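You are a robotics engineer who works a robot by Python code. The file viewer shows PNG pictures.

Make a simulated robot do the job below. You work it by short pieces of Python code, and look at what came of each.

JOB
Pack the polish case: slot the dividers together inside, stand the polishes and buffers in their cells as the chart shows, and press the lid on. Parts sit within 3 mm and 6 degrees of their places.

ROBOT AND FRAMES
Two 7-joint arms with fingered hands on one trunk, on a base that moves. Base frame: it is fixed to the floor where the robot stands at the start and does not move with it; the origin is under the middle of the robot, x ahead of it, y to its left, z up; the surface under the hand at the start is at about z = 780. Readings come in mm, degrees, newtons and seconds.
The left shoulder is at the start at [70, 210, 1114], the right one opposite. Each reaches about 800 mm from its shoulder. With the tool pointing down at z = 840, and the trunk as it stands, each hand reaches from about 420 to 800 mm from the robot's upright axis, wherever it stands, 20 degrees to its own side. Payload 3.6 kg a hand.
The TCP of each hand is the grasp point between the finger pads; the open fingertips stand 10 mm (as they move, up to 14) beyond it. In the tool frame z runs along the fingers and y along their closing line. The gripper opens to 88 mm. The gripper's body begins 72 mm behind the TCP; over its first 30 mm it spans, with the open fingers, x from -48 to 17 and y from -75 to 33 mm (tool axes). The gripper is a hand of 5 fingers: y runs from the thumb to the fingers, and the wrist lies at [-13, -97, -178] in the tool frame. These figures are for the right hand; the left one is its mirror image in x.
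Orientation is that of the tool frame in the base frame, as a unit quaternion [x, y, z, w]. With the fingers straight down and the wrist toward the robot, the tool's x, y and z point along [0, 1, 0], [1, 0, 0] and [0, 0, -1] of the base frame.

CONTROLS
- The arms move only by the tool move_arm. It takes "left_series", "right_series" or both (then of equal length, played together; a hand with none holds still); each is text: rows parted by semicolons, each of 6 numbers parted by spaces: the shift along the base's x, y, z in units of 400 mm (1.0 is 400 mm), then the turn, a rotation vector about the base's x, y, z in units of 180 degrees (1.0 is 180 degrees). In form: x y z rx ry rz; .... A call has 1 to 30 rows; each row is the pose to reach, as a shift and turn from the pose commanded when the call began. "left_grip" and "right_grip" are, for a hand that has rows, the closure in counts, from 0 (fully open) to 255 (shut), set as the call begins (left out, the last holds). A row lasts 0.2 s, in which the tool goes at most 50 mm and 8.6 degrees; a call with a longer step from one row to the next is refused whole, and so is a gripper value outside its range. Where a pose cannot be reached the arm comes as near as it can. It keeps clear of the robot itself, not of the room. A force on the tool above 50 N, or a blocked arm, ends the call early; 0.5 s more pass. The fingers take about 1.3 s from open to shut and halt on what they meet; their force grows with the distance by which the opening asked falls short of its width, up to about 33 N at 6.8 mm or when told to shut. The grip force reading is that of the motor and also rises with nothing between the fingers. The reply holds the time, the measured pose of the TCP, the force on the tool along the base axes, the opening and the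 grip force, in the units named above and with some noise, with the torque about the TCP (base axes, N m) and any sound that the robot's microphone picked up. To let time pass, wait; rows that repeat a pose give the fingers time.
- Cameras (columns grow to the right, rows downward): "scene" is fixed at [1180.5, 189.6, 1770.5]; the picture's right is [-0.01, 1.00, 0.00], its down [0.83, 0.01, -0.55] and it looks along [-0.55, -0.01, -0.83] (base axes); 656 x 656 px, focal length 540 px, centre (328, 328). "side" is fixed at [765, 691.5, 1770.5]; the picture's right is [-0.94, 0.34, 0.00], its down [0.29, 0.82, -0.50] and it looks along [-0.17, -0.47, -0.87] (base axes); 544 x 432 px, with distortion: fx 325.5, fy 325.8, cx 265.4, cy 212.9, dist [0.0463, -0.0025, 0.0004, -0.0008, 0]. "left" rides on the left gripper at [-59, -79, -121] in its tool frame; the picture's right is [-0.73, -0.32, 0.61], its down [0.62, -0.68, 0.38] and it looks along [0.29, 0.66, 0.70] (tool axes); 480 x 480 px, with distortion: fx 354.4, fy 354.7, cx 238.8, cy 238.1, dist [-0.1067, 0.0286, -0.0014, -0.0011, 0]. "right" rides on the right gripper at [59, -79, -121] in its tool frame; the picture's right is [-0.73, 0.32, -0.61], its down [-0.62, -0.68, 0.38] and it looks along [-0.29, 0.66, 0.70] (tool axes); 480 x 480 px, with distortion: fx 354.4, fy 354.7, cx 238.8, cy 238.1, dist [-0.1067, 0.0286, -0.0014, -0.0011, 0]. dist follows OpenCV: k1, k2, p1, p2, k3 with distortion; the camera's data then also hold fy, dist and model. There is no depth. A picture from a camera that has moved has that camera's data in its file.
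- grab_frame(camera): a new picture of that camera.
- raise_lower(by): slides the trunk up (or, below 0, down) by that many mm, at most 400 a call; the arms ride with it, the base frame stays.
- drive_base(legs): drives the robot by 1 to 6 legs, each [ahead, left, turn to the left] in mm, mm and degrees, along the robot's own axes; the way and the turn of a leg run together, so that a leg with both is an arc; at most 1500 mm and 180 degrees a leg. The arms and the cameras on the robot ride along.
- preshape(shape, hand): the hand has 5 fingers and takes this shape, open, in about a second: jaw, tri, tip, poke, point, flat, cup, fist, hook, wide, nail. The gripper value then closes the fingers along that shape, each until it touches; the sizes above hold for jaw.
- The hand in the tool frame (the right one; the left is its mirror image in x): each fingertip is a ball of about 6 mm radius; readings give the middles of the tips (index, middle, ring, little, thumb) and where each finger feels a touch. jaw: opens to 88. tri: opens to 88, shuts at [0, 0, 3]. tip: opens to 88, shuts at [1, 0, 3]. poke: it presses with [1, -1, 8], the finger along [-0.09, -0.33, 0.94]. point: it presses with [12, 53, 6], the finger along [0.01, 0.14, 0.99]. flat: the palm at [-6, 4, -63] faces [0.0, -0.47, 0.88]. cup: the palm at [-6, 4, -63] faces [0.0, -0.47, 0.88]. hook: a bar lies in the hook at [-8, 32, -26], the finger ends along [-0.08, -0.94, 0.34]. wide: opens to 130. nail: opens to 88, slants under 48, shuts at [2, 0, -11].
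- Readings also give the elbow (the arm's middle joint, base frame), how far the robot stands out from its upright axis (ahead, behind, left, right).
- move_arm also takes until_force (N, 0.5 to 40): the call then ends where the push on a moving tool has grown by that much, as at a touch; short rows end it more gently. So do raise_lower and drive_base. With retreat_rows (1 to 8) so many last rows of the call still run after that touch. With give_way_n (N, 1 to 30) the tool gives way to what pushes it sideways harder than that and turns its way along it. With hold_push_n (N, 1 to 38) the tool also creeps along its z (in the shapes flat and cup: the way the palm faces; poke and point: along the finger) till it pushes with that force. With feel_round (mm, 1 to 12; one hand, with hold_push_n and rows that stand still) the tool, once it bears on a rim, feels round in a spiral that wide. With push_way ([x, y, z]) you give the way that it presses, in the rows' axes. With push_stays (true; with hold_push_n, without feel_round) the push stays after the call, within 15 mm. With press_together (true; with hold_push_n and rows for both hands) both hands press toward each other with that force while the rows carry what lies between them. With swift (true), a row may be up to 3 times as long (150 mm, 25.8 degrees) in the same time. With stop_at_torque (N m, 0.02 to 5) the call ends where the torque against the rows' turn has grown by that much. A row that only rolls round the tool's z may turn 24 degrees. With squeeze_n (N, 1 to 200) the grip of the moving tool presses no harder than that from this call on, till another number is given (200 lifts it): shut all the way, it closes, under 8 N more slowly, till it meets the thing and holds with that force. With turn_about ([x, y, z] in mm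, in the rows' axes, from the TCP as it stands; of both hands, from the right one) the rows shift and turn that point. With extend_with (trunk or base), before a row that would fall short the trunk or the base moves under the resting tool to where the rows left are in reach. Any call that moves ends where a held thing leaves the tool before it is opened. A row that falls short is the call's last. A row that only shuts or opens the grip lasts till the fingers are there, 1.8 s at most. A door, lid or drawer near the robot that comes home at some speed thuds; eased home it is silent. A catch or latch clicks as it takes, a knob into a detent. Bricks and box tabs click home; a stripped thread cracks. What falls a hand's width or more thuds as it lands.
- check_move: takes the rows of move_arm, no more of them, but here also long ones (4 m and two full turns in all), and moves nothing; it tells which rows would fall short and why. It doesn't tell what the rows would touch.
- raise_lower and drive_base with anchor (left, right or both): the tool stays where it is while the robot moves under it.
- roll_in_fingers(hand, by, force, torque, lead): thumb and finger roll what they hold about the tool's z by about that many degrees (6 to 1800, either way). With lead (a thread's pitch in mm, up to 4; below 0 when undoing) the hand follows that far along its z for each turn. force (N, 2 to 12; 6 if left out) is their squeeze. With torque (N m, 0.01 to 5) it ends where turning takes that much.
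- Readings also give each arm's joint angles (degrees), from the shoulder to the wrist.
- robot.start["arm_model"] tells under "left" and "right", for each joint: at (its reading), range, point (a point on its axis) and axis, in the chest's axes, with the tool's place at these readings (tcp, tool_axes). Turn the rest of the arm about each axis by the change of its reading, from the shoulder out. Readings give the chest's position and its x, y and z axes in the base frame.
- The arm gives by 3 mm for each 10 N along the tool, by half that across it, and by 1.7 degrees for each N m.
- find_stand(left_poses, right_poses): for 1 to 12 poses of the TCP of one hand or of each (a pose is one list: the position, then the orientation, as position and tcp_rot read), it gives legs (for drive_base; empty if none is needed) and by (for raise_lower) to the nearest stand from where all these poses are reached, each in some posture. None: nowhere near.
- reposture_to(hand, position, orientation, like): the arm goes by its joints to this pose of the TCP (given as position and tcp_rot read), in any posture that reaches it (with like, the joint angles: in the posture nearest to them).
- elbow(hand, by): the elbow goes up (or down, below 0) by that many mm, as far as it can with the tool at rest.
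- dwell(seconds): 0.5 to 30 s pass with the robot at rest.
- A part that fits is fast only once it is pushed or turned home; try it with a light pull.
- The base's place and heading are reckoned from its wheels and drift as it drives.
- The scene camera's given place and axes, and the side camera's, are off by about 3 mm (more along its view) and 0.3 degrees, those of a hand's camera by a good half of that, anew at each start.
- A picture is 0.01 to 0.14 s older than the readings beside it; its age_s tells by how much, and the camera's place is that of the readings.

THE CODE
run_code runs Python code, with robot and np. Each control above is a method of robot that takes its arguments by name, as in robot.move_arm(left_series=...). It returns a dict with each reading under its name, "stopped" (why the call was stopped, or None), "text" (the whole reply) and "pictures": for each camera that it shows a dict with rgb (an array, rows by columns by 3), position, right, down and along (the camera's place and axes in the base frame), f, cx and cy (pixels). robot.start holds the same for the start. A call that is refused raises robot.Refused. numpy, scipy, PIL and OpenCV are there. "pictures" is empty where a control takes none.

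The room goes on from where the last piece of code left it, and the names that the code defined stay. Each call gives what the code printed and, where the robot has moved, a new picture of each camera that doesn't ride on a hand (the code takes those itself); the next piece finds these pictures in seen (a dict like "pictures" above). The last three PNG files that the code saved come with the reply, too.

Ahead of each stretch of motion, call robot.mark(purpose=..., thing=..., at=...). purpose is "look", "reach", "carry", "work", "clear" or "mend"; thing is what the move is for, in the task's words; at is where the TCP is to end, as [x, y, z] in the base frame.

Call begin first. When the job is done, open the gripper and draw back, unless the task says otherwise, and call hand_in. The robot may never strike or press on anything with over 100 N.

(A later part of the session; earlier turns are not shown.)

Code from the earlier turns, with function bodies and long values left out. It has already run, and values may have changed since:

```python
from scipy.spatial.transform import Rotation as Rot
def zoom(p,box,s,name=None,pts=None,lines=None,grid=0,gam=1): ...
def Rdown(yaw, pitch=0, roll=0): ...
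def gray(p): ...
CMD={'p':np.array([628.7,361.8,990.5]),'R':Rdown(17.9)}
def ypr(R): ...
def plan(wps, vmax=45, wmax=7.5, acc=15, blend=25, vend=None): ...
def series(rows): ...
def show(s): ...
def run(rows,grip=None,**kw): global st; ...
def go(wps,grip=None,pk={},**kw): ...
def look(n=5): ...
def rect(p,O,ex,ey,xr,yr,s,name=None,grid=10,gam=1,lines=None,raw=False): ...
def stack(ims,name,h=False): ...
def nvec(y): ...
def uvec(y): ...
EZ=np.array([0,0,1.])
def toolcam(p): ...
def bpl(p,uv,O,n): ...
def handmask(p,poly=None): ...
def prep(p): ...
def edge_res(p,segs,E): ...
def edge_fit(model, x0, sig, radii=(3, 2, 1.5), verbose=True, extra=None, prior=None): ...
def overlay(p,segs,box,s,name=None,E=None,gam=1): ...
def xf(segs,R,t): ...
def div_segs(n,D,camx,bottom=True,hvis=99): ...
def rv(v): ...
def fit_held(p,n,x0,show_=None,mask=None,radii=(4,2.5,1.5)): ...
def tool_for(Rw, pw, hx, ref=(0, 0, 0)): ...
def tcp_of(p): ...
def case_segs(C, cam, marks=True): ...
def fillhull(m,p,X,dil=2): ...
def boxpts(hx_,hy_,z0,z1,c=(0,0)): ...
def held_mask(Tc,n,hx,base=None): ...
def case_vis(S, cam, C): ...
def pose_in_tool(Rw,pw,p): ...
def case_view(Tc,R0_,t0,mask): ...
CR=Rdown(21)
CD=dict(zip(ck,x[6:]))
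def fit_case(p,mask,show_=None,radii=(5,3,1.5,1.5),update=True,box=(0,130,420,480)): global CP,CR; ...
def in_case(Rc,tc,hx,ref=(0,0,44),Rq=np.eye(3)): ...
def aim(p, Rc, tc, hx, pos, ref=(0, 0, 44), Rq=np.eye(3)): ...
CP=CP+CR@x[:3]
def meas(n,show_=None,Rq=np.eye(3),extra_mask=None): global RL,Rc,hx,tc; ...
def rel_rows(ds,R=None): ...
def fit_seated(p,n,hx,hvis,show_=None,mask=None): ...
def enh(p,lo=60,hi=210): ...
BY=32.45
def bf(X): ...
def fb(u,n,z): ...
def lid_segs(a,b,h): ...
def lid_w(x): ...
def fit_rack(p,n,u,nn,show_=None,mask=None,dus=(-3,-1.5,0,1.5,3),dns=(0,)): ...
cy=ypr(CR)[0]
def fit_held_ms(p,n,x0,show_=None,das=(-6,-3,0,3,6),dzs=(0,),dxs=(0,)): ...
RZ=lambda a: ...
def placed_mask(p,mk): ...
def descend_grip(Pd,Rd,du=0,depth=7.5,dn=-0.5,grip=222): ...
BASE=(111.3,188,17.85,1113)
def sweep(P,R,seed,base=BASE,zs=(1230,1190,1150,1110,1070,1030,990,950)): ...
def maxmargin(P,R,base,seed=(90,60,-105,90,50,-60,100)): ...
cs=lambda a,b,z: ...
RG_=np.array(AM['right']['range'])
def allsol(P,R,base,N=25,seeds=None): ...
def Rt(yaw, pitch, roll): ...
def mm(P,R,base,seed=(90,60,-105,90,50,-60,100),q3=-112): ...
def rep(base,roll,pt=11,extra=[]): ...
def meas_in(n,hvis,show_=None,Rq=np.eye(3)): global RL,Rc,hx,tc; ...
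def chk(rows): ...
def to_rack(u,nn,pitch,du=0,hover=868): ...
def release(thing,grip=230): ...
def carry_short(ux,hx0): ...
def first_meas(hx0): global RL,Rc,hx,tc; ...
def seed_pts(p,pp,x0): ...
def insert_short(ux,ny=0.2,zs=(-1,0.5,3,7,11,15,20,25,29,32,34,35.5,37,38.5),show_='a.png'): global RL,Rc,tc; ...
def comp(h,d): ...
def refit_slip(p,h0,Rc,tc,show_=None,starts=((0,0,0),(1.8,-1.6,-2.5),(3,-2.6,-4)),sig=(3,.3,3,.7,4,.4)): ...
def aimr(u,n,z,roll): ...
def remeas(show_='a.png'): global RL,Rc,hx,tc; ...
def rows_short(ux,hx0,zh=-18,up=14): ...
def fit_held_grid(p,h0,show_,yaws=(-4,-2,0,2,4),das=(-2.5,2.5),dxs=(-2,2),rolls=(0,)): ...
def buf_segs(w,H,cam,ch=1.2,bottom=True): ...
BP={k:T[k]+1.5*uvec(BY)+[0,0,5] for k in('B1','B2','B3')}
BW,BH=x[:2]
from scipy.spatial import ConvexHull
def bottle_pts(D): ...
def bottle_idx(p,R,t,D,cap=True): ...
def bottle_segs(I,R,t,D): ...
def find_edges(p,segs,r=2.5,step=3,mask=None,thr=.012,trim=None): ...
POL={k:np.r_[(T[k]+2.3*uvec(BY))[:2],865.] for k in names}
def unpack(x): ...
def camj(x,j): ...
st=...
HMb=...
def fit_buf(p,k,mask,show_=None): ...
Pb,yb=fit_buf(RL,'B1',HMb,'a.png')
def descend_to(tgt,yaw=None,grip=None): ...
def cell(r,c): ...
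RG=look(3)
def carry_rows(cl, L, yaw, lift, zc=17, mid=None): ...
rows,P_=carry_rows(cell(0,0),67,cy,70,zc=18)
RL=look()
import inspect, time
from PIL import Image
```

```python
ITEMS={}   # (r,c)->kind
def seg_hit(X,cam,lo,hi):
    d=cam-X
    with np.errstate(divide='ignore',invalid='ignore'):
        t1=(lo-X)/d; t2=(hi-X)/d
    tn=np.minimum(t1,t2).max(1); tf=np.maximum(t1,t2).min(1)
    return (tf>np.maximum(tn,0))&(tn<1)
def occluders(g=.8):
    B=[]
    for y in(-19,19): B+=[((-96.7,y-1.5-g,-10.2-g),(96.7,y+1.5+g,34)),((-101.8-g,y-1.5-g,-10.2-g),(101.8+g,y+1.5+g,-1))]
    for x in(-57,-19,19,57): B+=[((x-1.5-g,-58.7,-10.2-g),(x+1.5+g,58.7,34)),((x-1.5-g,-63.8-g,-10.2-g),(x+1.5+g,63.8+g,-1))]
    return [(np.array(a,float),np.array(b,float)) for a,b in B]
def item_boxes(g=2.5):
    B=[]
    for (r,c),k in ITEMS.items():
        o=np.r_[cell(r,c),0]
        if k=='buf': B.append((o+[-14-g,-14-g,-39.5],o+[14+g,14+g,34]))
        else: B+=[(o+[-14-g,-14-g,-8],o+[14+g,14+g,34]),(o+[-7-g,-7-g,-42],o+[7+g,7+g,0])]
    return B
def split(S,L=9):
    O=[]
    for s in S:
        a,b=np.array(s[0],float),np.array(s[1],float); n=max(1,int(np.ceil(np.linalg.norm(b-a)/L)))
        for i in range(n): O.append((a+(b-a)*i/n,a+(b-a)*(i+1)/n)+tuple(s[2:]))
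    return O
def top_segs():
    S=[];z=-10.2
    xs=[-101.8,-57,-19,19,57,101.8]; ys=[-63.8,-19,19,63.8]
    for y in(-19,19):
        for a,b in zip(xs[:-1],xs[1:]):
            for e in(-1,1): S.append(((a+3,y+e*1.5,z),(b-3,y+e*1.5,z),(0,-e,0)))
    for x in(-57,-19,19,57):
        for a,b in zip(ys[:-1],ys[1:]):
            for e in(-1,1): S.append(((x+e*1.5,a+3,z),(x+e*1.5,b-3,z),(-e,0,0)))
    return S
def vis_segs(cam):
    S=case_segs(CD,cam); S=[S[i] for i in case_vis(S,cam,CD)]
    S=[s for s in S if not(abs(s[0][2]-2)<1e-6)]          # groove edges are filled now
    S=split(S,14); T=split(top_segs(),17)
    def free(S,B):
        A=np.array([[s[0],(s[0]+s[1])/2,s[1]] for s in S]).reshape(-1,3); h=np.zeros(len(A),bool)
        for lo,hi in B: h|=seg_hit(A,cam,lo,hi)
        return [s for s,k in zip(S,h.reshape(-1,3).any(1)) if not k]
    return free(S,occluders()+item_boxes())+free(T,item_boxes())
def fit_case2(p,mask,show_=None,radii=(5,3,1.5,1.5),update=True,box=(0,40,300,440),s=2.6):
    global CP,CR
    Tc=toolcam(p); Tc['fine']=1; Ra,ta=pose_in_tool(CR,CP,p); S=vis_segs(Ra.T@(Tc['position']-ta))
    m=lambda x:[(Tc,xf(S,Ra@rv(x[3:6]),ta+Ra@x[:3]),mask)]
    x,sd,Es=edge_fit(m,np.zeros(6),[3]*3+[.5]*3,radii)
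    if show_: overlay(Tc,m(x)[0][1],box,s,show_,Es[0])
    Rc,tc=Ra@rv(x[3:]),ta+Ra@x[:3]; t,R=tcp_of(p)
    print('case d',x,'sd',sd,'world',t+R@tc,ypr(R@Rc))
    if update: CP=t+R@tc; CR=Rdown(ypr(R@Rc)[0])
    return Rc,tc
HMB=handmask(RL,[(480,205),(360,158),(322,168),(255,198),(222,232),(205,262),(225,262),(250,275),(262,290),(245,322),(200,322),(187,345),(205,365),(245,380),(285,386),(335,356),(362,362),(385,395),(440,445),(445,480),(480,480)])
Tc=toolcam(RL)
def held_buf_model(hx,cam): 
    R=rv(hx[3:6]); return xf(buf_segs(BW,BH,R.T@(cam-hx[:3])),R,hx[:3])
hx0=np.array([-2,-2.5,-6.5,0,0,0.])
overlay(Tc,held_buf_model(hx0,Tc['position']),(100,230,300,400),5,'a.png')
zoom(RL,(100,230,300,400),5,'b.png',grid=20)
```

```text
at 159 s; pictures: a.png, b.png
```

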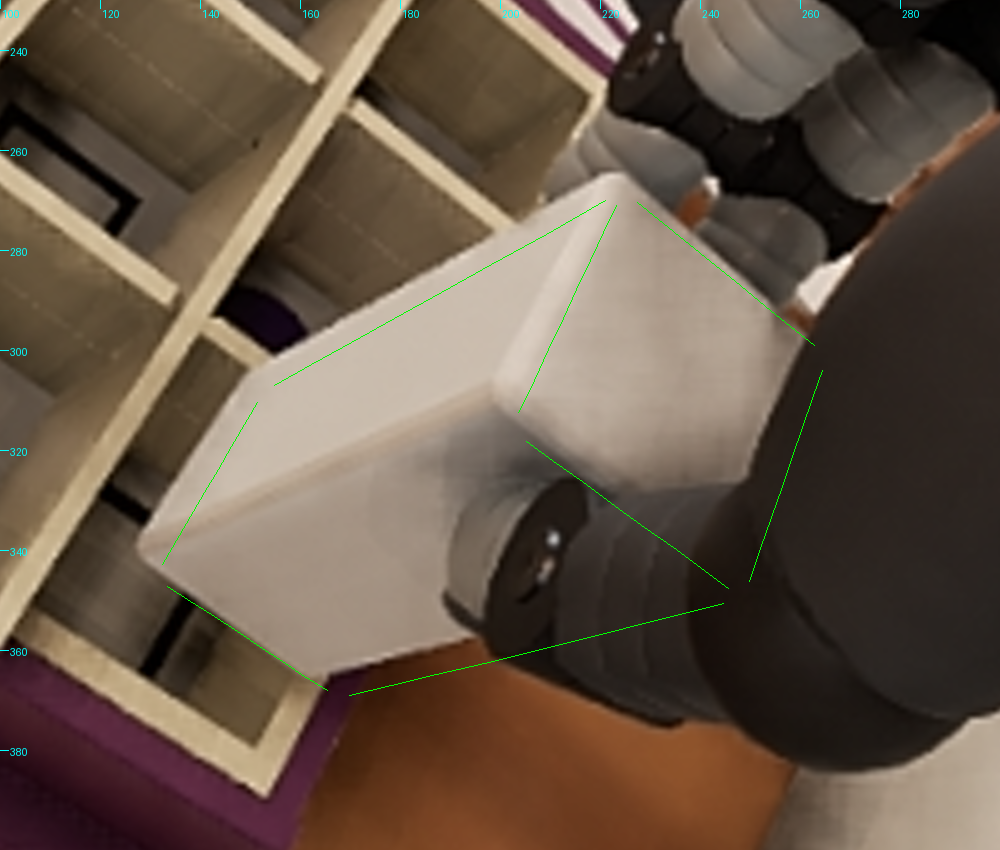

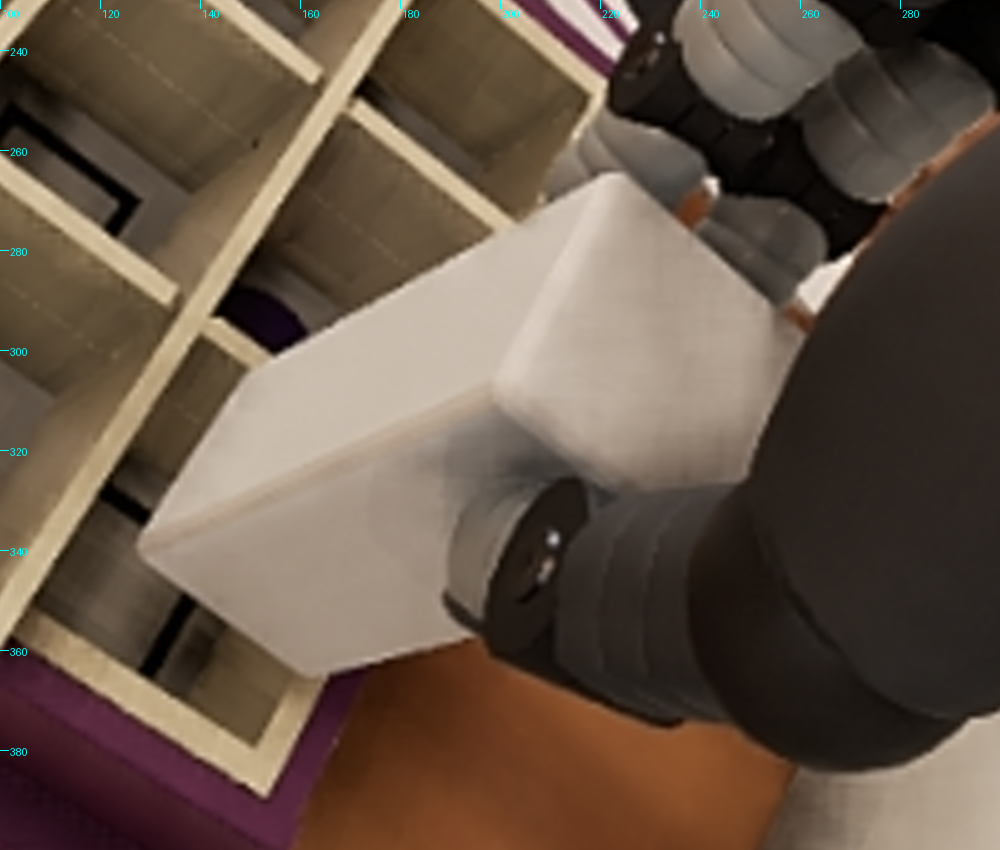

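```python
def buf_pts(w=None,H=None,r=1.5):
    w=w or BW; H=H or BH; P=[]
    D=np.array([(a,b,c) for a in(0,1) for b in(0,1) for c in(0,1) if a+b+c],float); D/=np.linalg.norm(D,axis=1)[:,None]
    for sx in(-1,1):
        for sy in(-1,1):
            for sz in(-1,1):
                s=np.array([sx,sy,sz]); P+=list(s*np.array([w/2-r,w/2-r,H/2-r])+[0,0,H/2]+D*s*r)
    return np.array(P)
def sil_idx(p,P,minlen=8):
    # hull in undistorted view
    Q=(P-p['position'])@np.array([p['right'],p['down'],p['along']]).T; h=ConvexHull(Q[:,:2]/Q[:,2:]).vertices
    return [(a,b) for a,b in zip(h,np.roll(h,1)) if np.linalg.norm(P[a]-P[b])>minlen]
MFB=handmask(RL,[(480,205),(360,158),(322,168),(300,215),(296,258),(258,292),(246,322),(205,322),(186,345),(190,356),(205,368),(245,380),(285,386),(335,356),(362,362),(385,395),(440,445),(445,480),(480,480)])
def fit_held_buf(p,hx0,show_=None,sig=(3,1.,1.5,3,3,3),mask=None):
    Tc=toolcam(p); P=buf_pts(); x=np.array(hx0,float); mask=MFB if mask is None else mask
    for radii in((7,4),(2,1.5)):
        I=sil_idx(Tc,P@rv(x[3:6]).T+x[:3])
        def m(x):
            Q=P@rv(x[3:6]).T+x[:3]; return [(Tc,[(Q[a],Q[b]) for a,b in I],mask)]
        x,sd,Es=edge_fit(m,x,sig,radii,prior=hx0,verbose=radii[0]<5)
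    print('held',x,'sd',sd)
    if show_: overlay(Tc,m(x)[0][1],(100,230,300,400),4.5,show_,Es[0])
    return x
hx=fit_held_buf(RL,hx0,'a.png')
def held_mask(p,P,hx,base):
    return fillhull(base.copy(),toolcam(p),P@rv(hx[3:6]).T+hx[:3],dil=4)
Rc,tc=fit_case2(RL,held_mask(RL,buf_pts(),hx,HMB),'b.png')
in_case(Rc,tc,hx,ref=(0,0,BH)); in_case(Rc,tc,hx,ref=(0,0,0)); print(cell(0,0))
```

```text
n [72] med|r| [0.07]
held [-0.13 -0.74 -5.9   1.03  1.18  2.32] sd [0.28 0.46 0.51 0.27 0.17 0.46]
n [900] med|r| [0.14]
case d [ 2.95  0.65  0.74  0.02  0.1  -0.15] sd [0.02 0.04 0.07 0.04 0.05 0.02] world [ 639.46 -187.19  829.08] [21.04 -0.02  0.1 ]
part in case [-75.78 -39.07 -20.04] rot [1.31 0.85 2.22]
part in case [-76.88 -37.44 -92.15] rot [1.31 0.85 2.22]
[-76. -38.]
at 159 s; pictures: a.png, b.png
```

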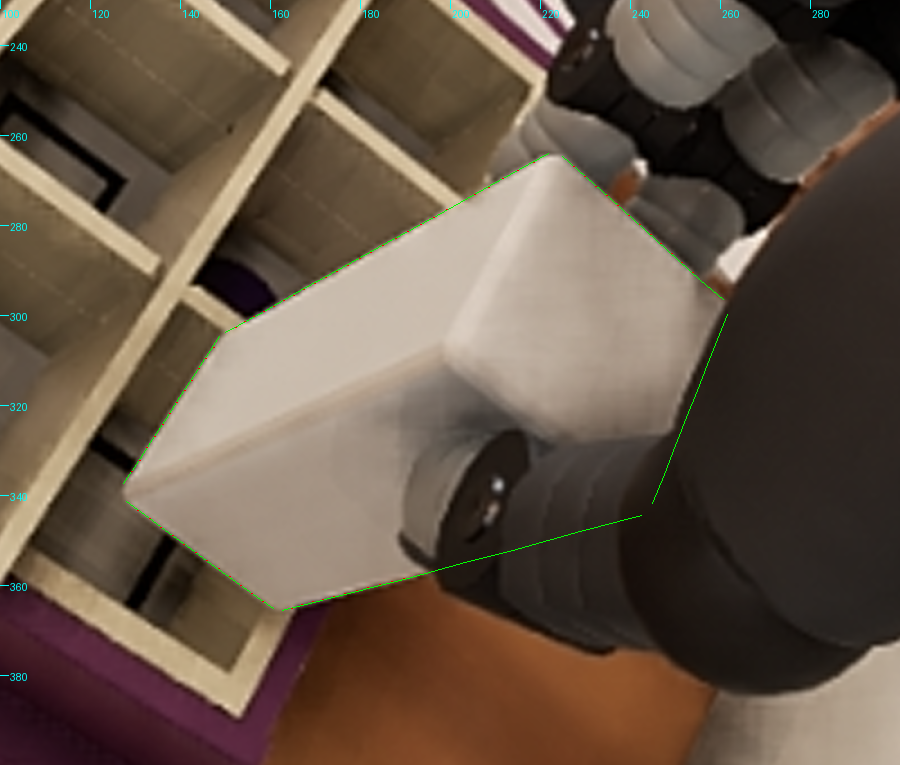

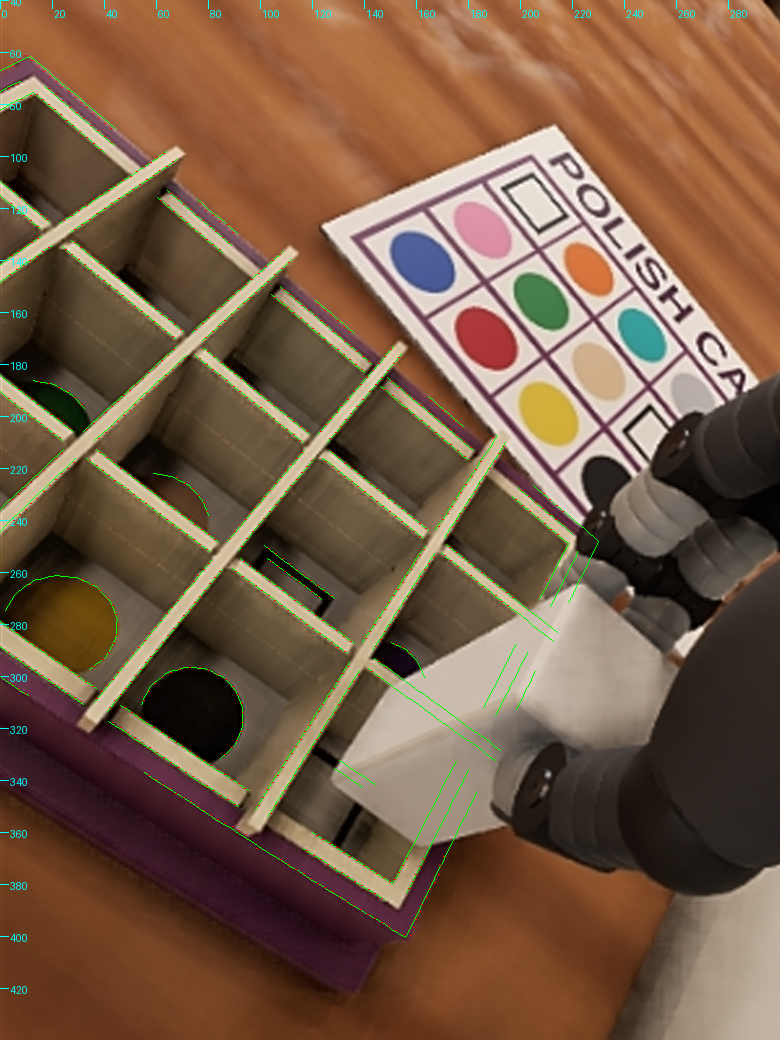

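```python
def lower_rows(P,R,fr=(.1,.32,.6,.83,.95,1.)):
    d=P-CMD['p']; h=np.array([d[0],d[1],0]); w=Rot.from_matrix(R@CMD['R'].T).as_rotvec()
    return [(CMD['p']+h*min(1,(i+1)*.6)+EZ*d[2]*f,Rot.from_rotvec(w*min(1,(i+1)*.6)).as_matrix()@CMD['R']) for i,f in enumerate(fr)]
P_,R_=aim(RL,Rc,tc,hx,np.r_[cell(0,0),CD['dep']+.2],ref=(0,0,BH))
print(P_,ypr(R_),st['right_ft_force'])
rows=lower_rows(P_,R_)
if chk(rows):
    robot.mark(purpose="carry",thing="buffer",at=list(P_))
    run(rows)
    RL=look(); hx1=fit_held_buf(RL,hx); Rc,tc=fit_case2(RL,held_mask(RL,buf_pts(),hx1,HMB),'b.png')
    in_case(Rc,tc,hx1,ref=(0,0,BH)); in_case(Rc,tc,hx1,ref=(0,0,0))
    print({k:v for k,v in st.items() if 'tip' in k and k.startswith('right')})
```

```text
[ 630.77 -274.04  860.89] [23.17  1.3  -0.87] [0.1, -0.5, -0.1]
t 160.9 stop None | pos [632.7, -274.5, 862.8] cmd [ 630.77 -274.04  860.89] ypr [23.01  0.92 -0.77] cmd [23.17  1.3  -0.87] 
   F [0.7, 0.6, 0.0] M [0.0, 0.01, 0.02] w 20.8 gf 10.1 q [89.3, 108.8, -105.3, 92.0, 109.8, -39.8, -33.7]
    {'right_touch': [[8.2, 11.1, 3.1], [-7.0, 11.7, 3.1], None, None, [-0.2, -15.5, 2.0]], "right joints allow a turn about the tool's z of": [90.0, -60.0]}
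n [57] med|r| [0.21]
held [-0.42 -0.48 -4.81 -2.44 -0.1   2.57] sd [0.39 0.72 0.83 0.37 0.2  0.57]
n [996] med|r| [0.16]
case d [-1.25  0.84 -0.88  0.01  0.06  0.17] sd [0.02 0.04 0.05 0.03 0.03 0.02] world [ 640.7  -188.05  829.96] [20.87 -0.01  0.06]
part in case [-78.86 -33.66  32.98] rot [-3.31 -0.71  0.36]
part in case [-77.95 -37.83 -39.03] rot [-3.31 -0.71  0.36]
{'right_fingertips': [[8.8, 15.0, 2.2], [-6.5, 14.3, 3.7], [-20.9, -2.9, -54.4], [-31.4, -4.6, -58.9], [-0.4, -19.9, 1.8]]}
at 161 s; pictures: scene, side, b.png
```

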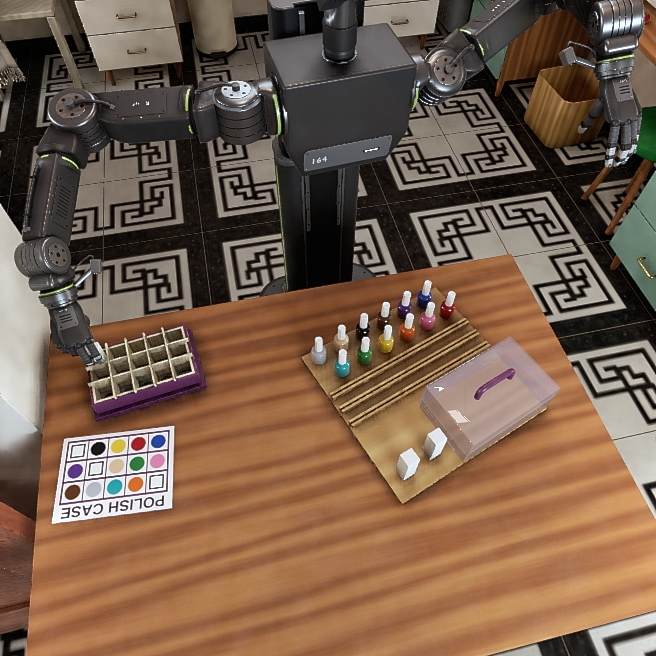

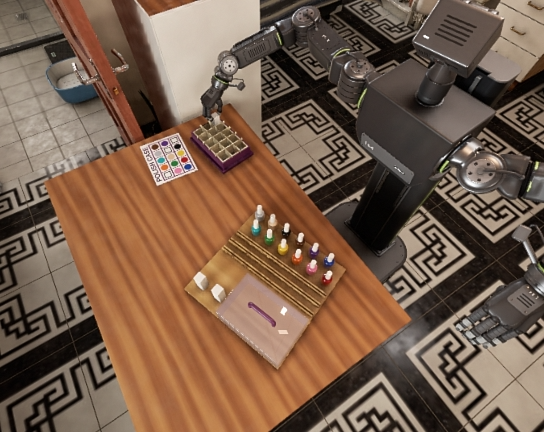

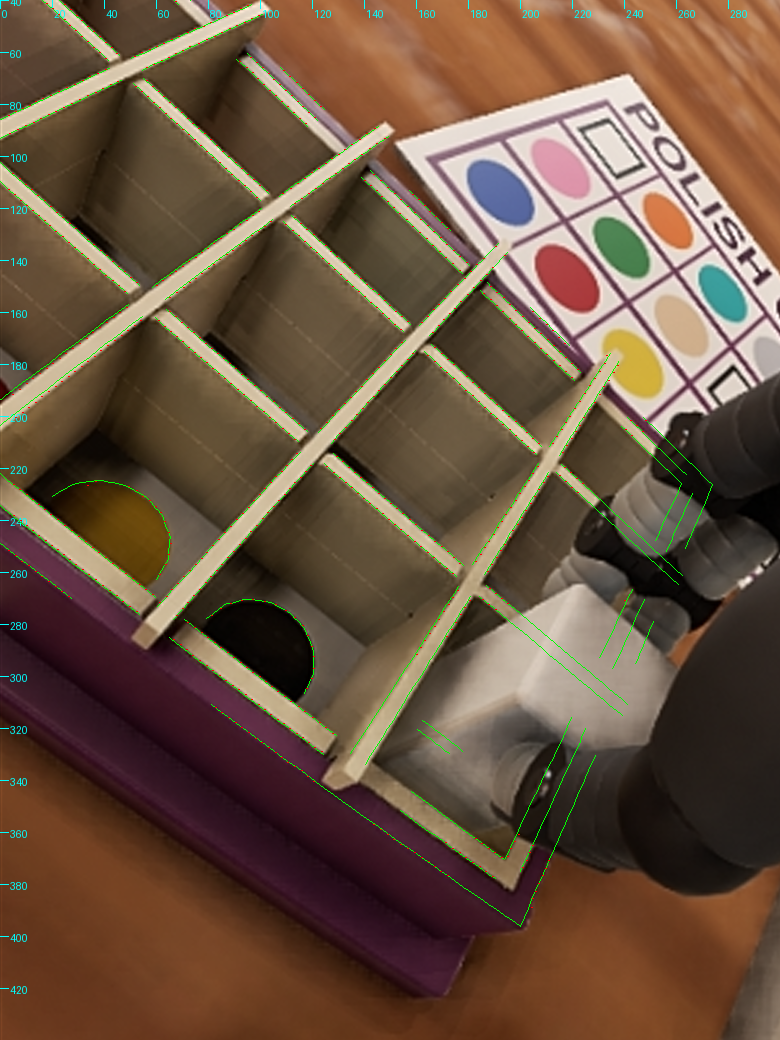

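```python
in_case(Rc,tc,hx,ref=(0,0,BH)); in_case(Rc,tc,hx,ref=(0,0,0))
Tc=toolcam(RL); P=buf_pts()@rv(hx[3:6]).T+hx[:3]
overlay(Tc,[(P[a],P[b]) for a,b in sil_idx(Tc,P)],(100,230,300,400),5,'a.png')
print(tcp_of(RL)[0], ypr(tcp_of(RL)[1]))
for k in POL: print(k,bf(POL[k]))
for k in BP: print(k,bf(BP[k]))
```

```text
part in case [-77.03 -38.34  32.02] rot [0.18 0.5  0.13]
part in case [-77.66 -38.11 -40.12] rot [0.18 0.5  0.13]
[ 633.51 -273.84  864.12] [23.07  0.83 -0.64]
silver [ -78.7  -127.58  865.  ]
nude [ -23.64 -127.44  865.  ]
black [  31.45 -127.53  865.  ]
brown [  86.88 -127.64  865.  ]
purple [ 141.92 -127.4   865.  ]
blue [ 197.39 -127.48  865.  ]
teal [-53.65 -77.45 865.  ]
green [  1.42 -77.42 865.  ]
yellow [ 56.35 -77.26 865.  ]
orange [111.81 -77.58 865.  ]
pink [167.3 -77.4 865. ]
red [222.79 -77.19 865.  ]
B1 [-37.32  98.76 863.89]
B2 [-67.21 164.38 865.18]
B3 [ -1.97 157.54 864.66]
at 161 s; pictures: a.png
```

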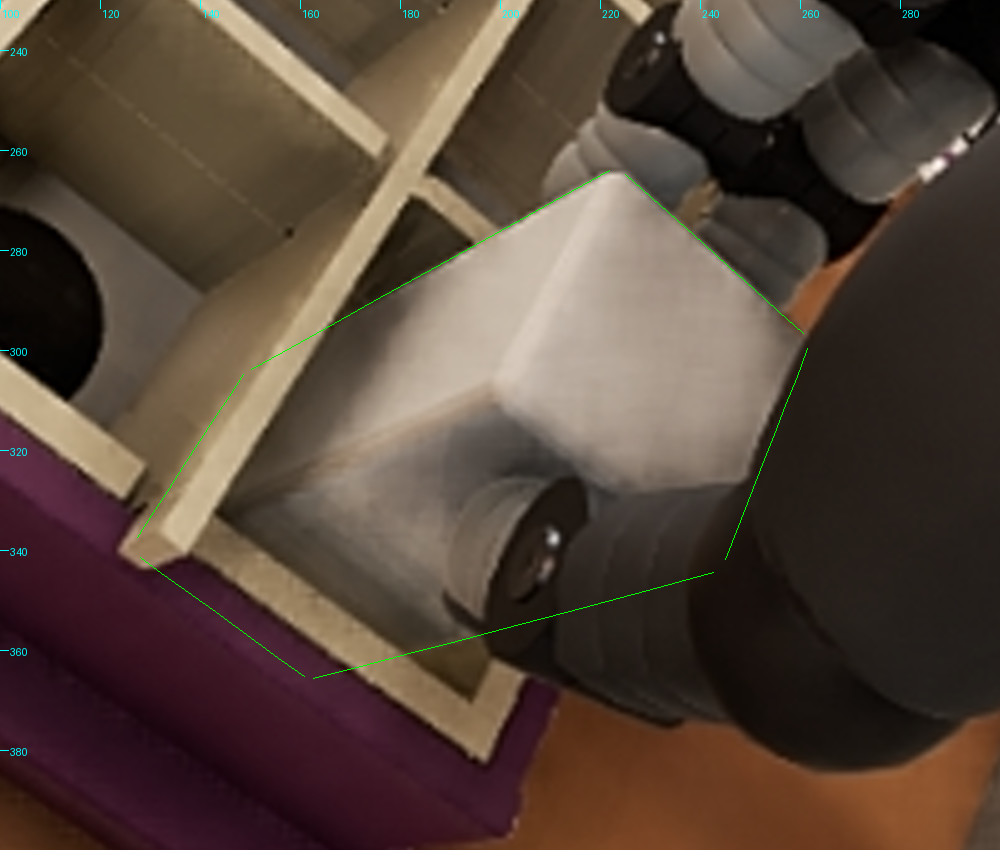

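```python
d=uvec(cy)*1.0
run(rel_rows([d-EZ*1.4,d-EZ*2.4]),until_force=3)
RL=look(); Rc,tc=fit_case2(RL,held_mask(RL,buf_pts(),hx,HMB))
in_case(Rc,tc,hx,ref=(0,0,BH)); in_case(Rc,tc,hx,ref=(0,0,0))
Tc=toolcam(RL); P=buf_pts()@rv(hx[3:6]).T+hx[:3]
overlay(Tc,[(P[a],P[b]) for a,b in sil_idx(Tc,P)],(100,230,300,400),5,'a.png')
```

```text
t 162.1 stop stopped in row 2 (right hand): the force on the tool changed by as much as was asked; the commanded pose now lies on the row's line, as far along as the tool got | pos [631.7, -273.0, 862.0] cmd [ 631.7 -273.   862. ] ypr [23.01  0.92 -0.77] cmd [23.01  0.92 -0.77] 
   F [-0.4, -0.4, -0.7] M [-0.02, 0.0, 0.01] w 20.4 gf 10.3 q [89.1, 108.9, -105.2, 92.3, 109.6, -39.6, -33.5]
    {'right_touch': [[8.9, 10.5, 3.1], [-7.4, 10.7, 2.7], None, None, [-0.9, -15.5, 2.4]], "right joints allow a turn about the tool's z of": [10.0, -60.0], 'stopped in row 2 (right hand)': "the force on the tool changed by as much as was asked; the commanded pose now lies on the row's line, as far along as the tool got"}
n [988] med|r| [0.17]
case d [-0.66 -0.99  1.29  0.06  0.06 -0.02] sd [0.02 0.04 0.05 0.03 0.03 0.02] world [ 640.   -189.02  828.67] [20.89 -0.06  0.06]
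part in case [-75.97 -38.51  32.31] rot [0.19 0.48 0.11]
part in case [-76.57 -38.27 -39.83] rot [0.19 0.48 0.11]
at 162 s; pictures: scene, side, a.png
```

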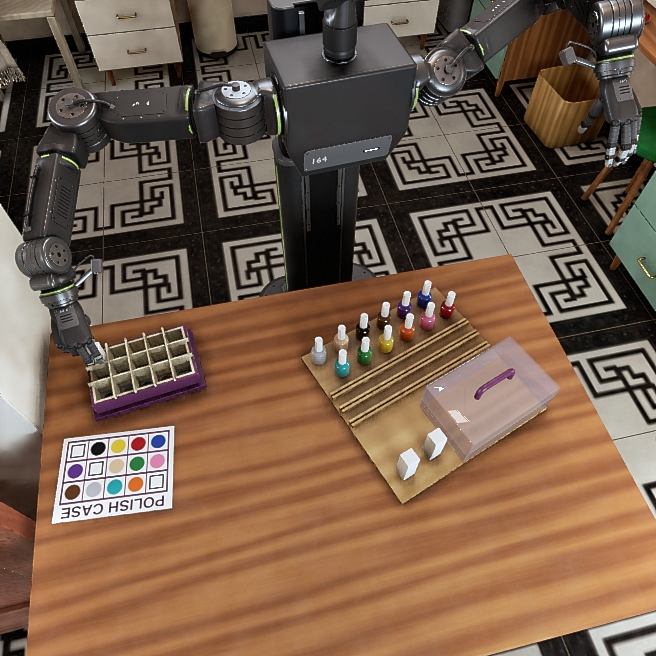

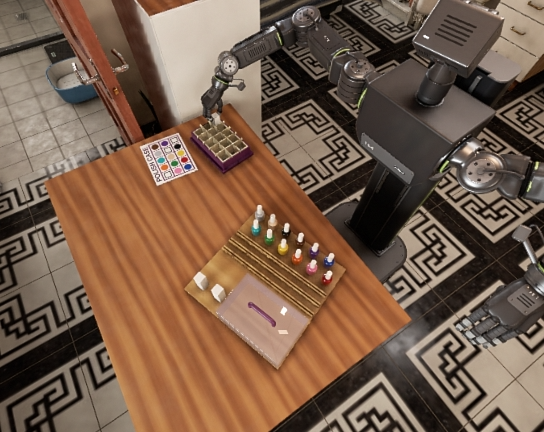

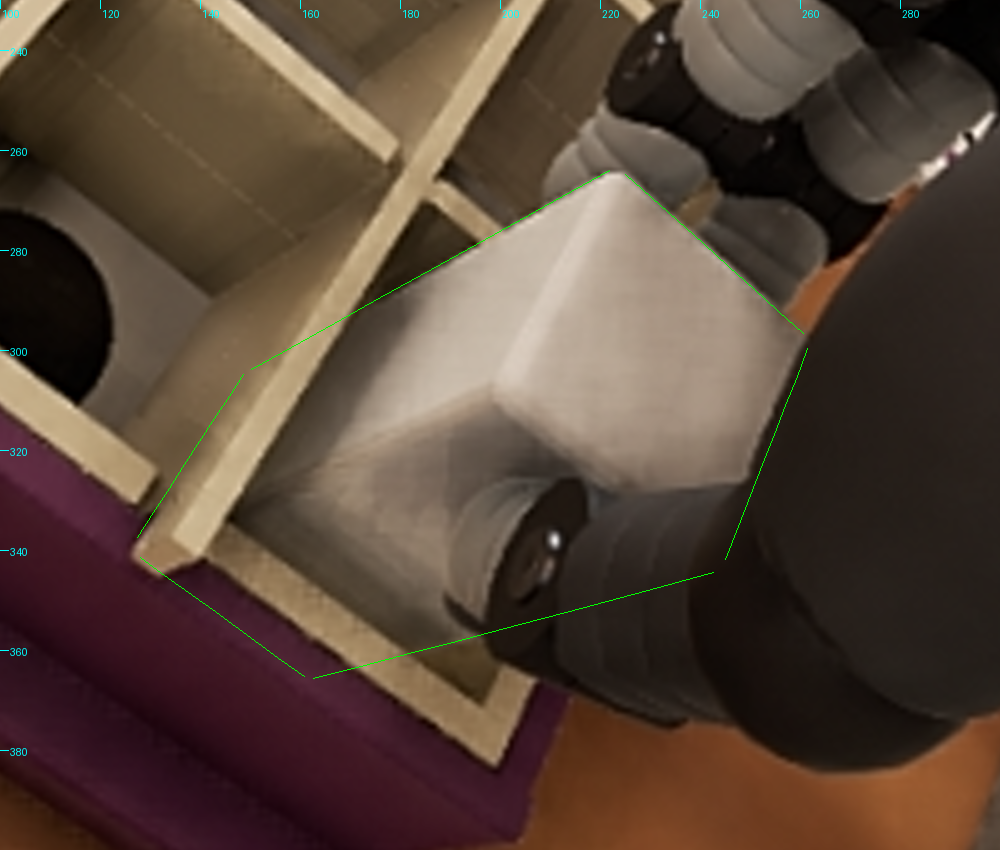

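```python
print(BASE, st['chest'] if 'chest' in st else [k for k in st if 'chest' in k])
for k in ['yellow','black','red','blue','silver','teal']:
    for y in (10,21,32,45):
        print(k,y,robot.check_move(right_series=series([(CMD['p']+[0,0,40],CMD['R']),(POL[k]+[0,0,30],Rdown(y)),(POL[k]-[0,0,4],Rdown(y))]))['text'][:150])
```

```text
(111.3, 188, 17.85, 1113) ['chest position', 'chest axes']
yellow 10 every row is in reach
right fingertips at the last pose, as now bent (base frame): [[585.0, 320.0, 857.0], [586.0, 305.0, 857.0], [572.0, 288.0, 915.0
yellow 21 every row is in reach
right fingertips at the last pose, as now bent (base frame): [[582.0, 322.0, 857.0], [587.0, 308.0, 857.0], [576.0, 289.0, 915.0
yellow 32 every row is in reach
right fingertips at the last pose, as now bent (base frame): [[580.0, 324.0, 857.0], [587.0, 311.0, 857.0], [580.0, 290.0, 915.0
yellow 45 every row is in reach
right fingertips at the last pose, as now bent (base frame): [[576.0, 326.0, 857.0], [586.0, 314.0, 857.0], [584.0, 292.0, 915.0
black 10 every row is in reach
right fingertips at the last pose, as now bent (base frame): [[556.0, 272.0, 857.0], [557.0, 257.0, 857.0], [543.0, 240.0, 915.0
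black 21 every row is in reach
right fingertips at the last pose, as now bent (base frame): [[553.0, 274.0, 857.0], [558.0, 260.0, 857.0], [547.0, 241.0, 915.0
black 32 every row is in reach
right fingertips at the last pose, as now bent (base frame): [[551.0, 276.0, 857.0], [558.0, 263.0, 857.0], [551.0, 242.0, 915.0
black 45 every row is in reach
right fingertips at the last pose, as now bent (base frame): [[547.0, 278.0, 857.0], [557.0, 266.0, 857.0], [555.0, 244.0, 915.0
red 10 right hand would fall short: row 2 (row 2: joint 4 at its end (1 is at the shoulder); short by 415.0 mm and 7.0 degrees; another posture of the arm re
red 21 right hand would fall short: row 2 (row 2: joint 4 at its end (1 is at the shoulder); short by 394.0 mm and 1.0 degrees; another posture of the arm re
red 32 every row is in reach
right fingertips at the last pose, as now bent (base frame): [[490.0, 465.0, 857.0], [498.0, 451.0, 857.0], [490.0, 431.0, 915.0
red 45 every row is in reach
right fingertips at the last pose, as now bent (base frame): [[487.0, 466.0, 857.0], [497.0, 455.0, 857.0], [495.0, 433.0, 915.0
blue 10 right hand would fall short: row 2, 3 (row 2: joint 4 at its end (1 is at the shoulder); short by 412.0 mm and 7.0 degrees; another posture of the arm
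blue 21 right hand would fall short: row 2, 3 (row 2: joint 4 at its end (1 is at the shoulder); short by 404.0 mm and 1.0 degrees; another posture of the arm
blue 32 right hand would fall short: row 2, 3 (row 2: joint 4 at its end (1 is at the shoulder); short by 393.0 mm and 5.0 degrees; another posture of the arm
blue 45 right hand would fall short: row 2, 3 (row 2: joint 4 at its end (1 is at the shoulder); short by 375.0 mm and 12.0 degrees; another posture of the ar
silver 10 every row is in reach
right fingertips at the last pose, as now bent (base frame): [[615.0, 179.0, 857.0], [616.0, 164.0, 857.0], [602.0, 147.0, 915.0
silver 21 every row is in reach
right fingertips at the last pose, as now bent (base frame): [[612.0, 181.0, 857.0], [617.0, 167.0, 857.0], [606.0, 148.0, 915.0
silver 32 every row is in reach
right fingertips at the last pose, as now bent (base frame): [[610.0, 183.0, 857.0], [617.0, 170.0, 857.0], [610.0, 149.0, 915.0
silver 45 every row is in reach
right fingertips at the last pose, as now bent (base frame): [[606.0, 185.0, 857.0], [616.0, 173.0, 857.0], [614.0, 151.0, 915.0
teal 10 every row is in reach
right fingertips at the last pose, as now bent (base frame): [[643.0, 227.0, 857.0], [645.0, 212.0, 857.0], [631.0, 195.0, 915.0
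teal 21 every row is in reach
right fingertips at the last pose, as now bent (base frame): [[641.0, 229.0, 857.0], [646.0, 215.0, 857.0], [635.0, 196.0, 915.0
teal 32 every row is in reach
right fingertips at the last pose, as now bent (base frame): [[639.0, 231.0, 857.0], [646.0, 218.0, 857.0], [638.0, 197.0, 915.0
teal 45 every row is in reach
right fingertips at the last pose, as now bent (base frame): [[635.0, 233.0, 857.0], [645.0, 221.0, 857.0], [643.0, 200.0, 915.0
at 162 s; pictures: scene, side
```

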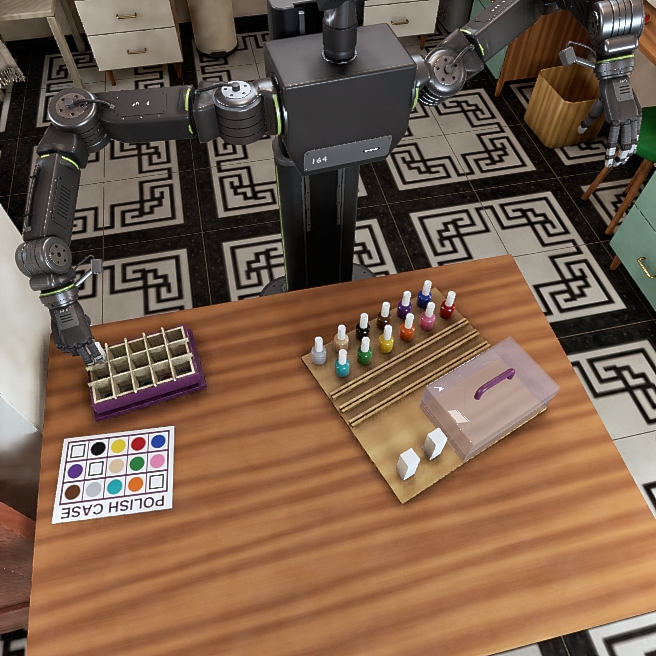

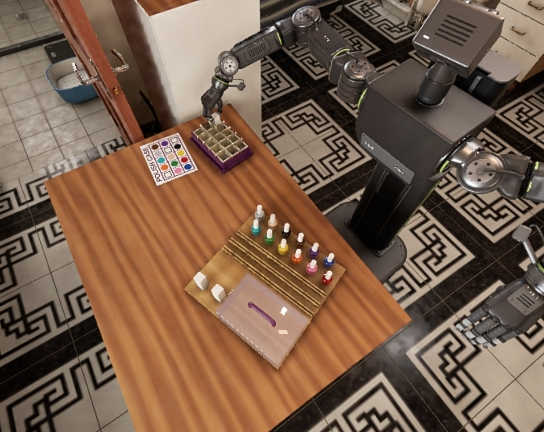

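```python
BASE=(111.3,188,17.85,st['chest position'][2]); print(BASE,RG_)
for k in POL:
    print(k,np.round(POL[k]),[(y,)+tuple(np.round(mm(POL[k]-[0,0,4],Rdown(y),BASE))) for y in (21,32,45,60)])
for P in ([600,50,930],[640,50,930],[680,50,930],[640,-100,930],[640,150,950],[580,250,950]):
    print(P,[(y,)+tuple(np.round(mm(np.array(P),Rdown(y),BASE))) for y in (21,32,45)])
for r in range(3):
    for c in (0,2,4):
        P=CP+CR@np.r_[cell(r,c),-37]
        print(r,c,[(y,)+tuple(np.round(mm(P,Rdown(y),BASE))) for y in (-14,0,21)],np.round(mm(P+[0,0,70],Rdown(21),BASE)))
```

```text
(111.3, 188, 17.85, 1127.1) [[ -66.  170.]
 [ -23.  147.]
 [-147.  147.]
 [   2.  144.]
 [-164.  164.]
 [ -81.   81.]
 [-172.  172.]]
silver [600. 169. 865.] [(21, np.float64(15.0), np.float64(6.0)), (32, np.float64(16.0), np.float64(4.0)), (45, np.float64(18.0), np.float64(4.0)), (60, np.float64(22.0), np.float64(4.0))]
nude [571. 215. 865.] [(21, np.float64(8.0), np.float64(6.0)), (32, np.float64(14.0), np.float64(4.0)), (45, np.float64(16.0), np.float64(4.0)), (60, np.float64(19.0), np.float64(4.0))]
black [541. 262. 865.] [(21, np.float64(3.0), np.float64(6.0)), (32, np.float64(11.0), np.float64(6.0)), (45, np.float64(15.0), np.float64(4.0)), (60, np.float64(18.0), np.float64(4.0))]
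brown [512. 308. 865.] [(21, np.float64(-1.0), np.float64(6.0)), (32, np.float64(7.0), np.float64(6.0)), (45, np.float64(17.0), np.float64(6.0)), (60, np.float64(19.0), np.float64(4.0))]
purple [482. 355. 865.] [(21, np.float64(-2.0), np.float64(6.0)), (32, np.float64(4.0), np.float64(6.0)), (45, np.float64(14.0), np.float64(6.0)), (60, np.float64(22.0), np.float64(4.0))]
blue [452. 402. 865.] [(21, np.float64(-2.0), np.float64(6.0)), (32, np.float64(4.0), np.float64(6.0)), (45, np.float64(12.0), np.float64(6.0)), (60, np.float64(23.0), np.float64(6.0))]
teal [629. 217. 865.] [(21, np.float64(16.0), np.float64(6.0)), (32, np.float64(25.0), np.float64(6.0)), (45, np.float64(28.0), np.float64(4.0)), (60, np.float64(32.0), np.float64(4.0))]
green [600. 263. 865.] [(21, np.float64(11.0), np.float64(6.0)), (32, np.float64(20.0), np.float64(6.0)), (45, np.float64(26.0), np.float64(4.0)), (60, np.float64(29.0), np.float64(4.0))]
yellow [570. 310. 865.] [(21, np.float64(8.0), np.float64(6.0)), (32, np.float64(15.0), np.float64(6.0)), (45, np.float64(25.0), np.float64(6.0)), (60, np.float64(29.0), np.float64(4.0))]
orange [540. 356. 865.] [(21, np.float64(5.0), np.float64(6.0)), (32, np.float64(12.0), np.float64(6.0)), (45, np.float64(22.0), np.float64(6.0)), (60, np.float64(31.0), np.float64(4.0))]
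pink [511. 403. 865.] [(21, np.float64(4.0), np.float64(6.0)), (32, np.float64(11.0), np.float64(6.0)), (45, np.float64(20.0), np.float64(6.0)), (60, np.float64(31.0), np.float64(6.0))]
red [481. 450. 865.] [(21, np.float64(4.0), np.float64(6.0)), (32, np.float64(10.0), np.float64(6.0)), (45, np.float64(19.0), np.float64(6.0)), (60, np.float64(28.0), np.float64(2.0))]
[600, 50, 930] [(21, np.float64(7.0), np.float64(4.0)), (32, np.float64(9.0), np.float64(4.0)), (45, np.float64(13.0), np.float64(4.0))]
[640, 50, 930] [(21, np.float64(16.0), np.float64(4.0)), (32, np.float64(18.0), np.float64(4.0)), (45, np.float64(22.0), np.float64(4.0))]
[680, 50, 930] [(21, np.float64(25.0), np.float64(4.0)), (32, np.float64(28.0), np.float64(4.0)), (45, np.float64(32.0), np.float64(4.0))]
[640, -100, 930] [(21, np.float64(24.0), np.float64(4.0)), (32, np.float64(26.0), np.float64(6.0)), (45, np.float64(25.0), np.float64(6.0))]
[640, 150, 950] [(21, np.float64(16.0), np.float64(6.0)), (32, np.float64(20.0), np.float64(4.0)), (45, np.float64(23.0), np.float64(4.0))]
[580, 250, 950] [(21, np.float64(9.0), np.float64(6.0)), (32, np.float64(17.0), np.float64(6.0)), (45, np.float64(18.0), np.float64(4.0))]
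0 0 [(-14, np.float64(33.0), np.float64(6.0)), (0, np.float64(35.0), np.float64(2.0)), (21, np.float64(35.0), np.float64(3.0))] [14.  6.]
0 2 [(-14, np.float64(22.0), np.float64(4.0)), (0, np.float64(26.0), np.float64(4.0)), (21, np.float64(32.0), np.float64(2.0))] [14.  6.]
0 4 [(-14, np.float64(9.0), np.float64(4.0)), (0, np.float64(12.0), np.float64(4.0)), (21, np.float64(18.0), np.float64(4.0))] [15.  6.]
1 0 [(-14, np.float64(34.0), np.float64(6.0)), (0, np.float64(35.0), np.float64(3.0)), (21, np.float64(35.0), np.float64(3.0))] [21.  6.]
1 2 [(-14, np.float64(27.0), np.float64(6.0)), (0, np.float64(31.0), np.float64(4.0)), (21, np.float64(35.0), np.float64(3.0))] [20.  6.]
1 4 [(-14, np.float64(15.0), np.float64(4.0)), (0, np.float64(17.0), np.float64(4.0)), (21, np.float64(23.0), np.float64(4.0))] [20.  4.]
2 0 [(-14, np.float64(35.0), np.float64(6.0)), (0, np.float64(35.0), np.float64(3.0)), (21, np.float64(35.0), np.float64(3.0))] [25.  6.]
2 2 [(-14, np.float64(27.0), np.float64(6.0)), (0, np.float64(35.0), np.float64(3.0)), (21, np.float64(35.0), np.float64(3.0))] [25.  6.]
2 4 [(-14, np.float64(18.0), np.float64(6.0)), (0, np.float64(23.0), np.float64(4.0)), (21, np.float64(28.0), np.float64(4.0))] [24.  6.]
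at 162 s; pictures: none, as the robot has not moved
```

```python
ITEMS[(0,0)]='buf'
PY=dict(silver=35,teal=35,nude=40,green=38,black=45,yellow=42,brown=48,orange=45,purple=52,pink=50,blue=54,red=52)
def to_pick(name,P,yaw,grip=None,hov=22):
    p0=CMD['p'].copy(); H=P+EZ*hov; y0=ypr(CMD['R'])[0]
    w=[(p0+EZ*32,CMD['R'],16),(np.array([max(668,.5*(p0[0]+H[0])+25),.5*(p0[1]+H[1])+30,915.]),Rdown(.5*(y0+yaw)),200),(H+EZ*14,Rdown(yaw),20),(H,Rdown(yaw))]
    rows=plan(w,acc=13)
    if chk(rows):
        robot.mark(purpose="reach",thing=name,at=list(P-EZ*4)); run(rows,grip=grip); return True
release("buffer",grip=160)
RL=look(); Rc,tc=fit_case2(RL,held_mask(RL,buf_pts(),hx,HMB))
Tc=toolcam(RL); P=buf_pts()@Rc.T+tc+Rc@np.r_[cell(0,0),CD['dep']-BH]
overlay(Tc,[(P[a],P[b]) for a,b in sil_idx(Tc,P)],(100,230,300,400),4,'a.png')
print(st['right_touch'],st['right_fingertips'])
if all(t is None for t in st['right_touch']):
    to_pick("yellow polish",POL['yellow'],PY['yellow'])
    RL=look(); Image.fromarray(RL['rgb']).resize((960,960),Image.BICUBIC).save('b.png')
```

```text
t 163.8 stop None | pos [631.7, -273.0, 861.8] cmd [ 631.7 -273.   862. ] ypr [23.01  0.92 -0.77] cmd [23.01  0.92 -0.77] 
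   F [0.7, 0.3, 1.3] M [0.02, 0.0, 0.0] w 32.7 gf 0.0 q [89.1, 108.9, -105.3, 92.3, 109.6, -39.6, -33.5]
    {'right_mean force': [0.23, -0.18, 0.31], "right joints allow a turn about the tool's z of": [10.0, -60.0]}
n [976] med|r| [0.17]
case d [ 0.01 -0.05  0.04  0.06  0.06  0.  ] sd [0.02 0.04 0.05 0.03 0.03 0.02] world [ 639.95 -189.03  828.63] [20.89 -0.06  0.06]
Traceback (most recent call last):
  File "code99", line 14, in <module>
    print(st['right_touch'],st['right_fingertips'])
          ~~^^^^^^^^^^^^^^^
KeyError: 'right_touch'
at 164 s; pictures: scene, side, a.png
```

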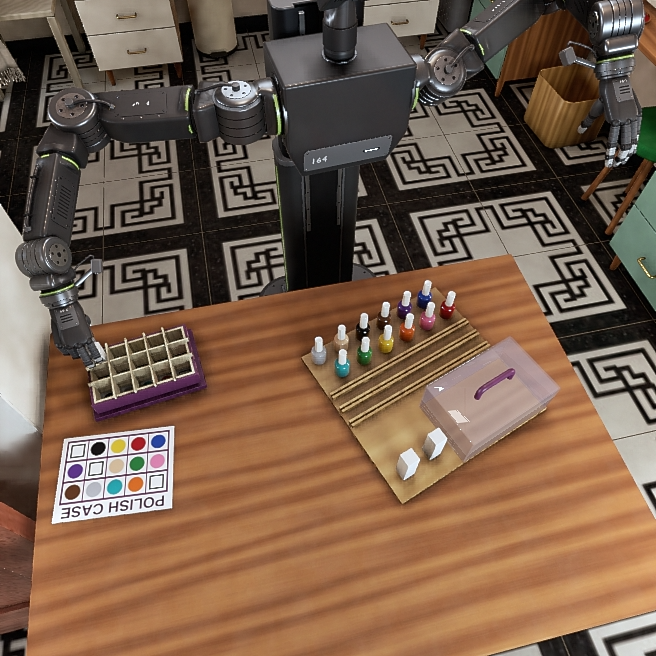

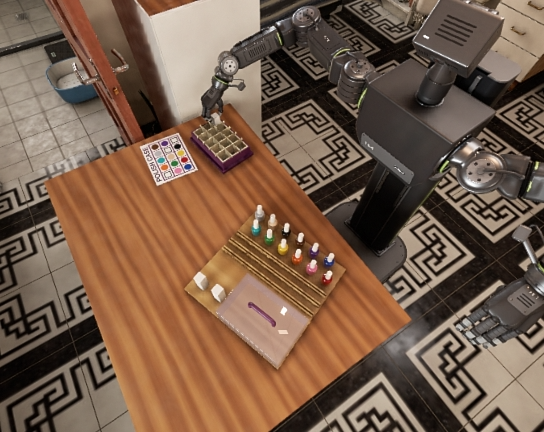

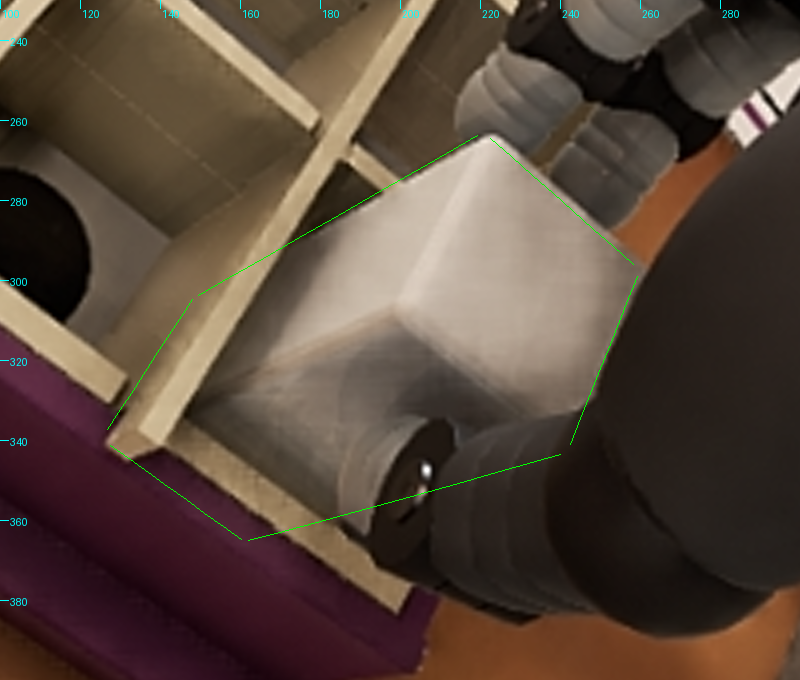

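```python
print(st['right_fingertips'])
to_pick("yellow polish",POL['yellow'],PY['yellow'])
RL=look(); Image.fromarray(RL['rgb']).resize((960,960),Image.BICUBIC).save('b.png')
```

```text
[[7.0, 21.6, 3.4], [-7.2, 21.9, 2.7], [-20.7, -4.1, -47.5], [-30.9, -7.0, -52.2], [-0.5, -24.3, 2.2]]
t 168.6 stop None | pos [572.4, 308.9, 886.9] cmd [570.47 309.69 887.  ] ypr [41.99  0.05 -0.1 ] cmd [42. -0.  0.] 
   F [0.9, 0.4, -1.2] M [-0.02, -0.01, -0.01] w 32.7 gf 0.0 q [81.8, 35.1, -93.4, 118.6, 46.2, -69.3, 67.4]
    {"right joints allow a turn about the tool's z of": [120.0, -140.0]}
at 169 s; pictures: scene, side, b.png
```

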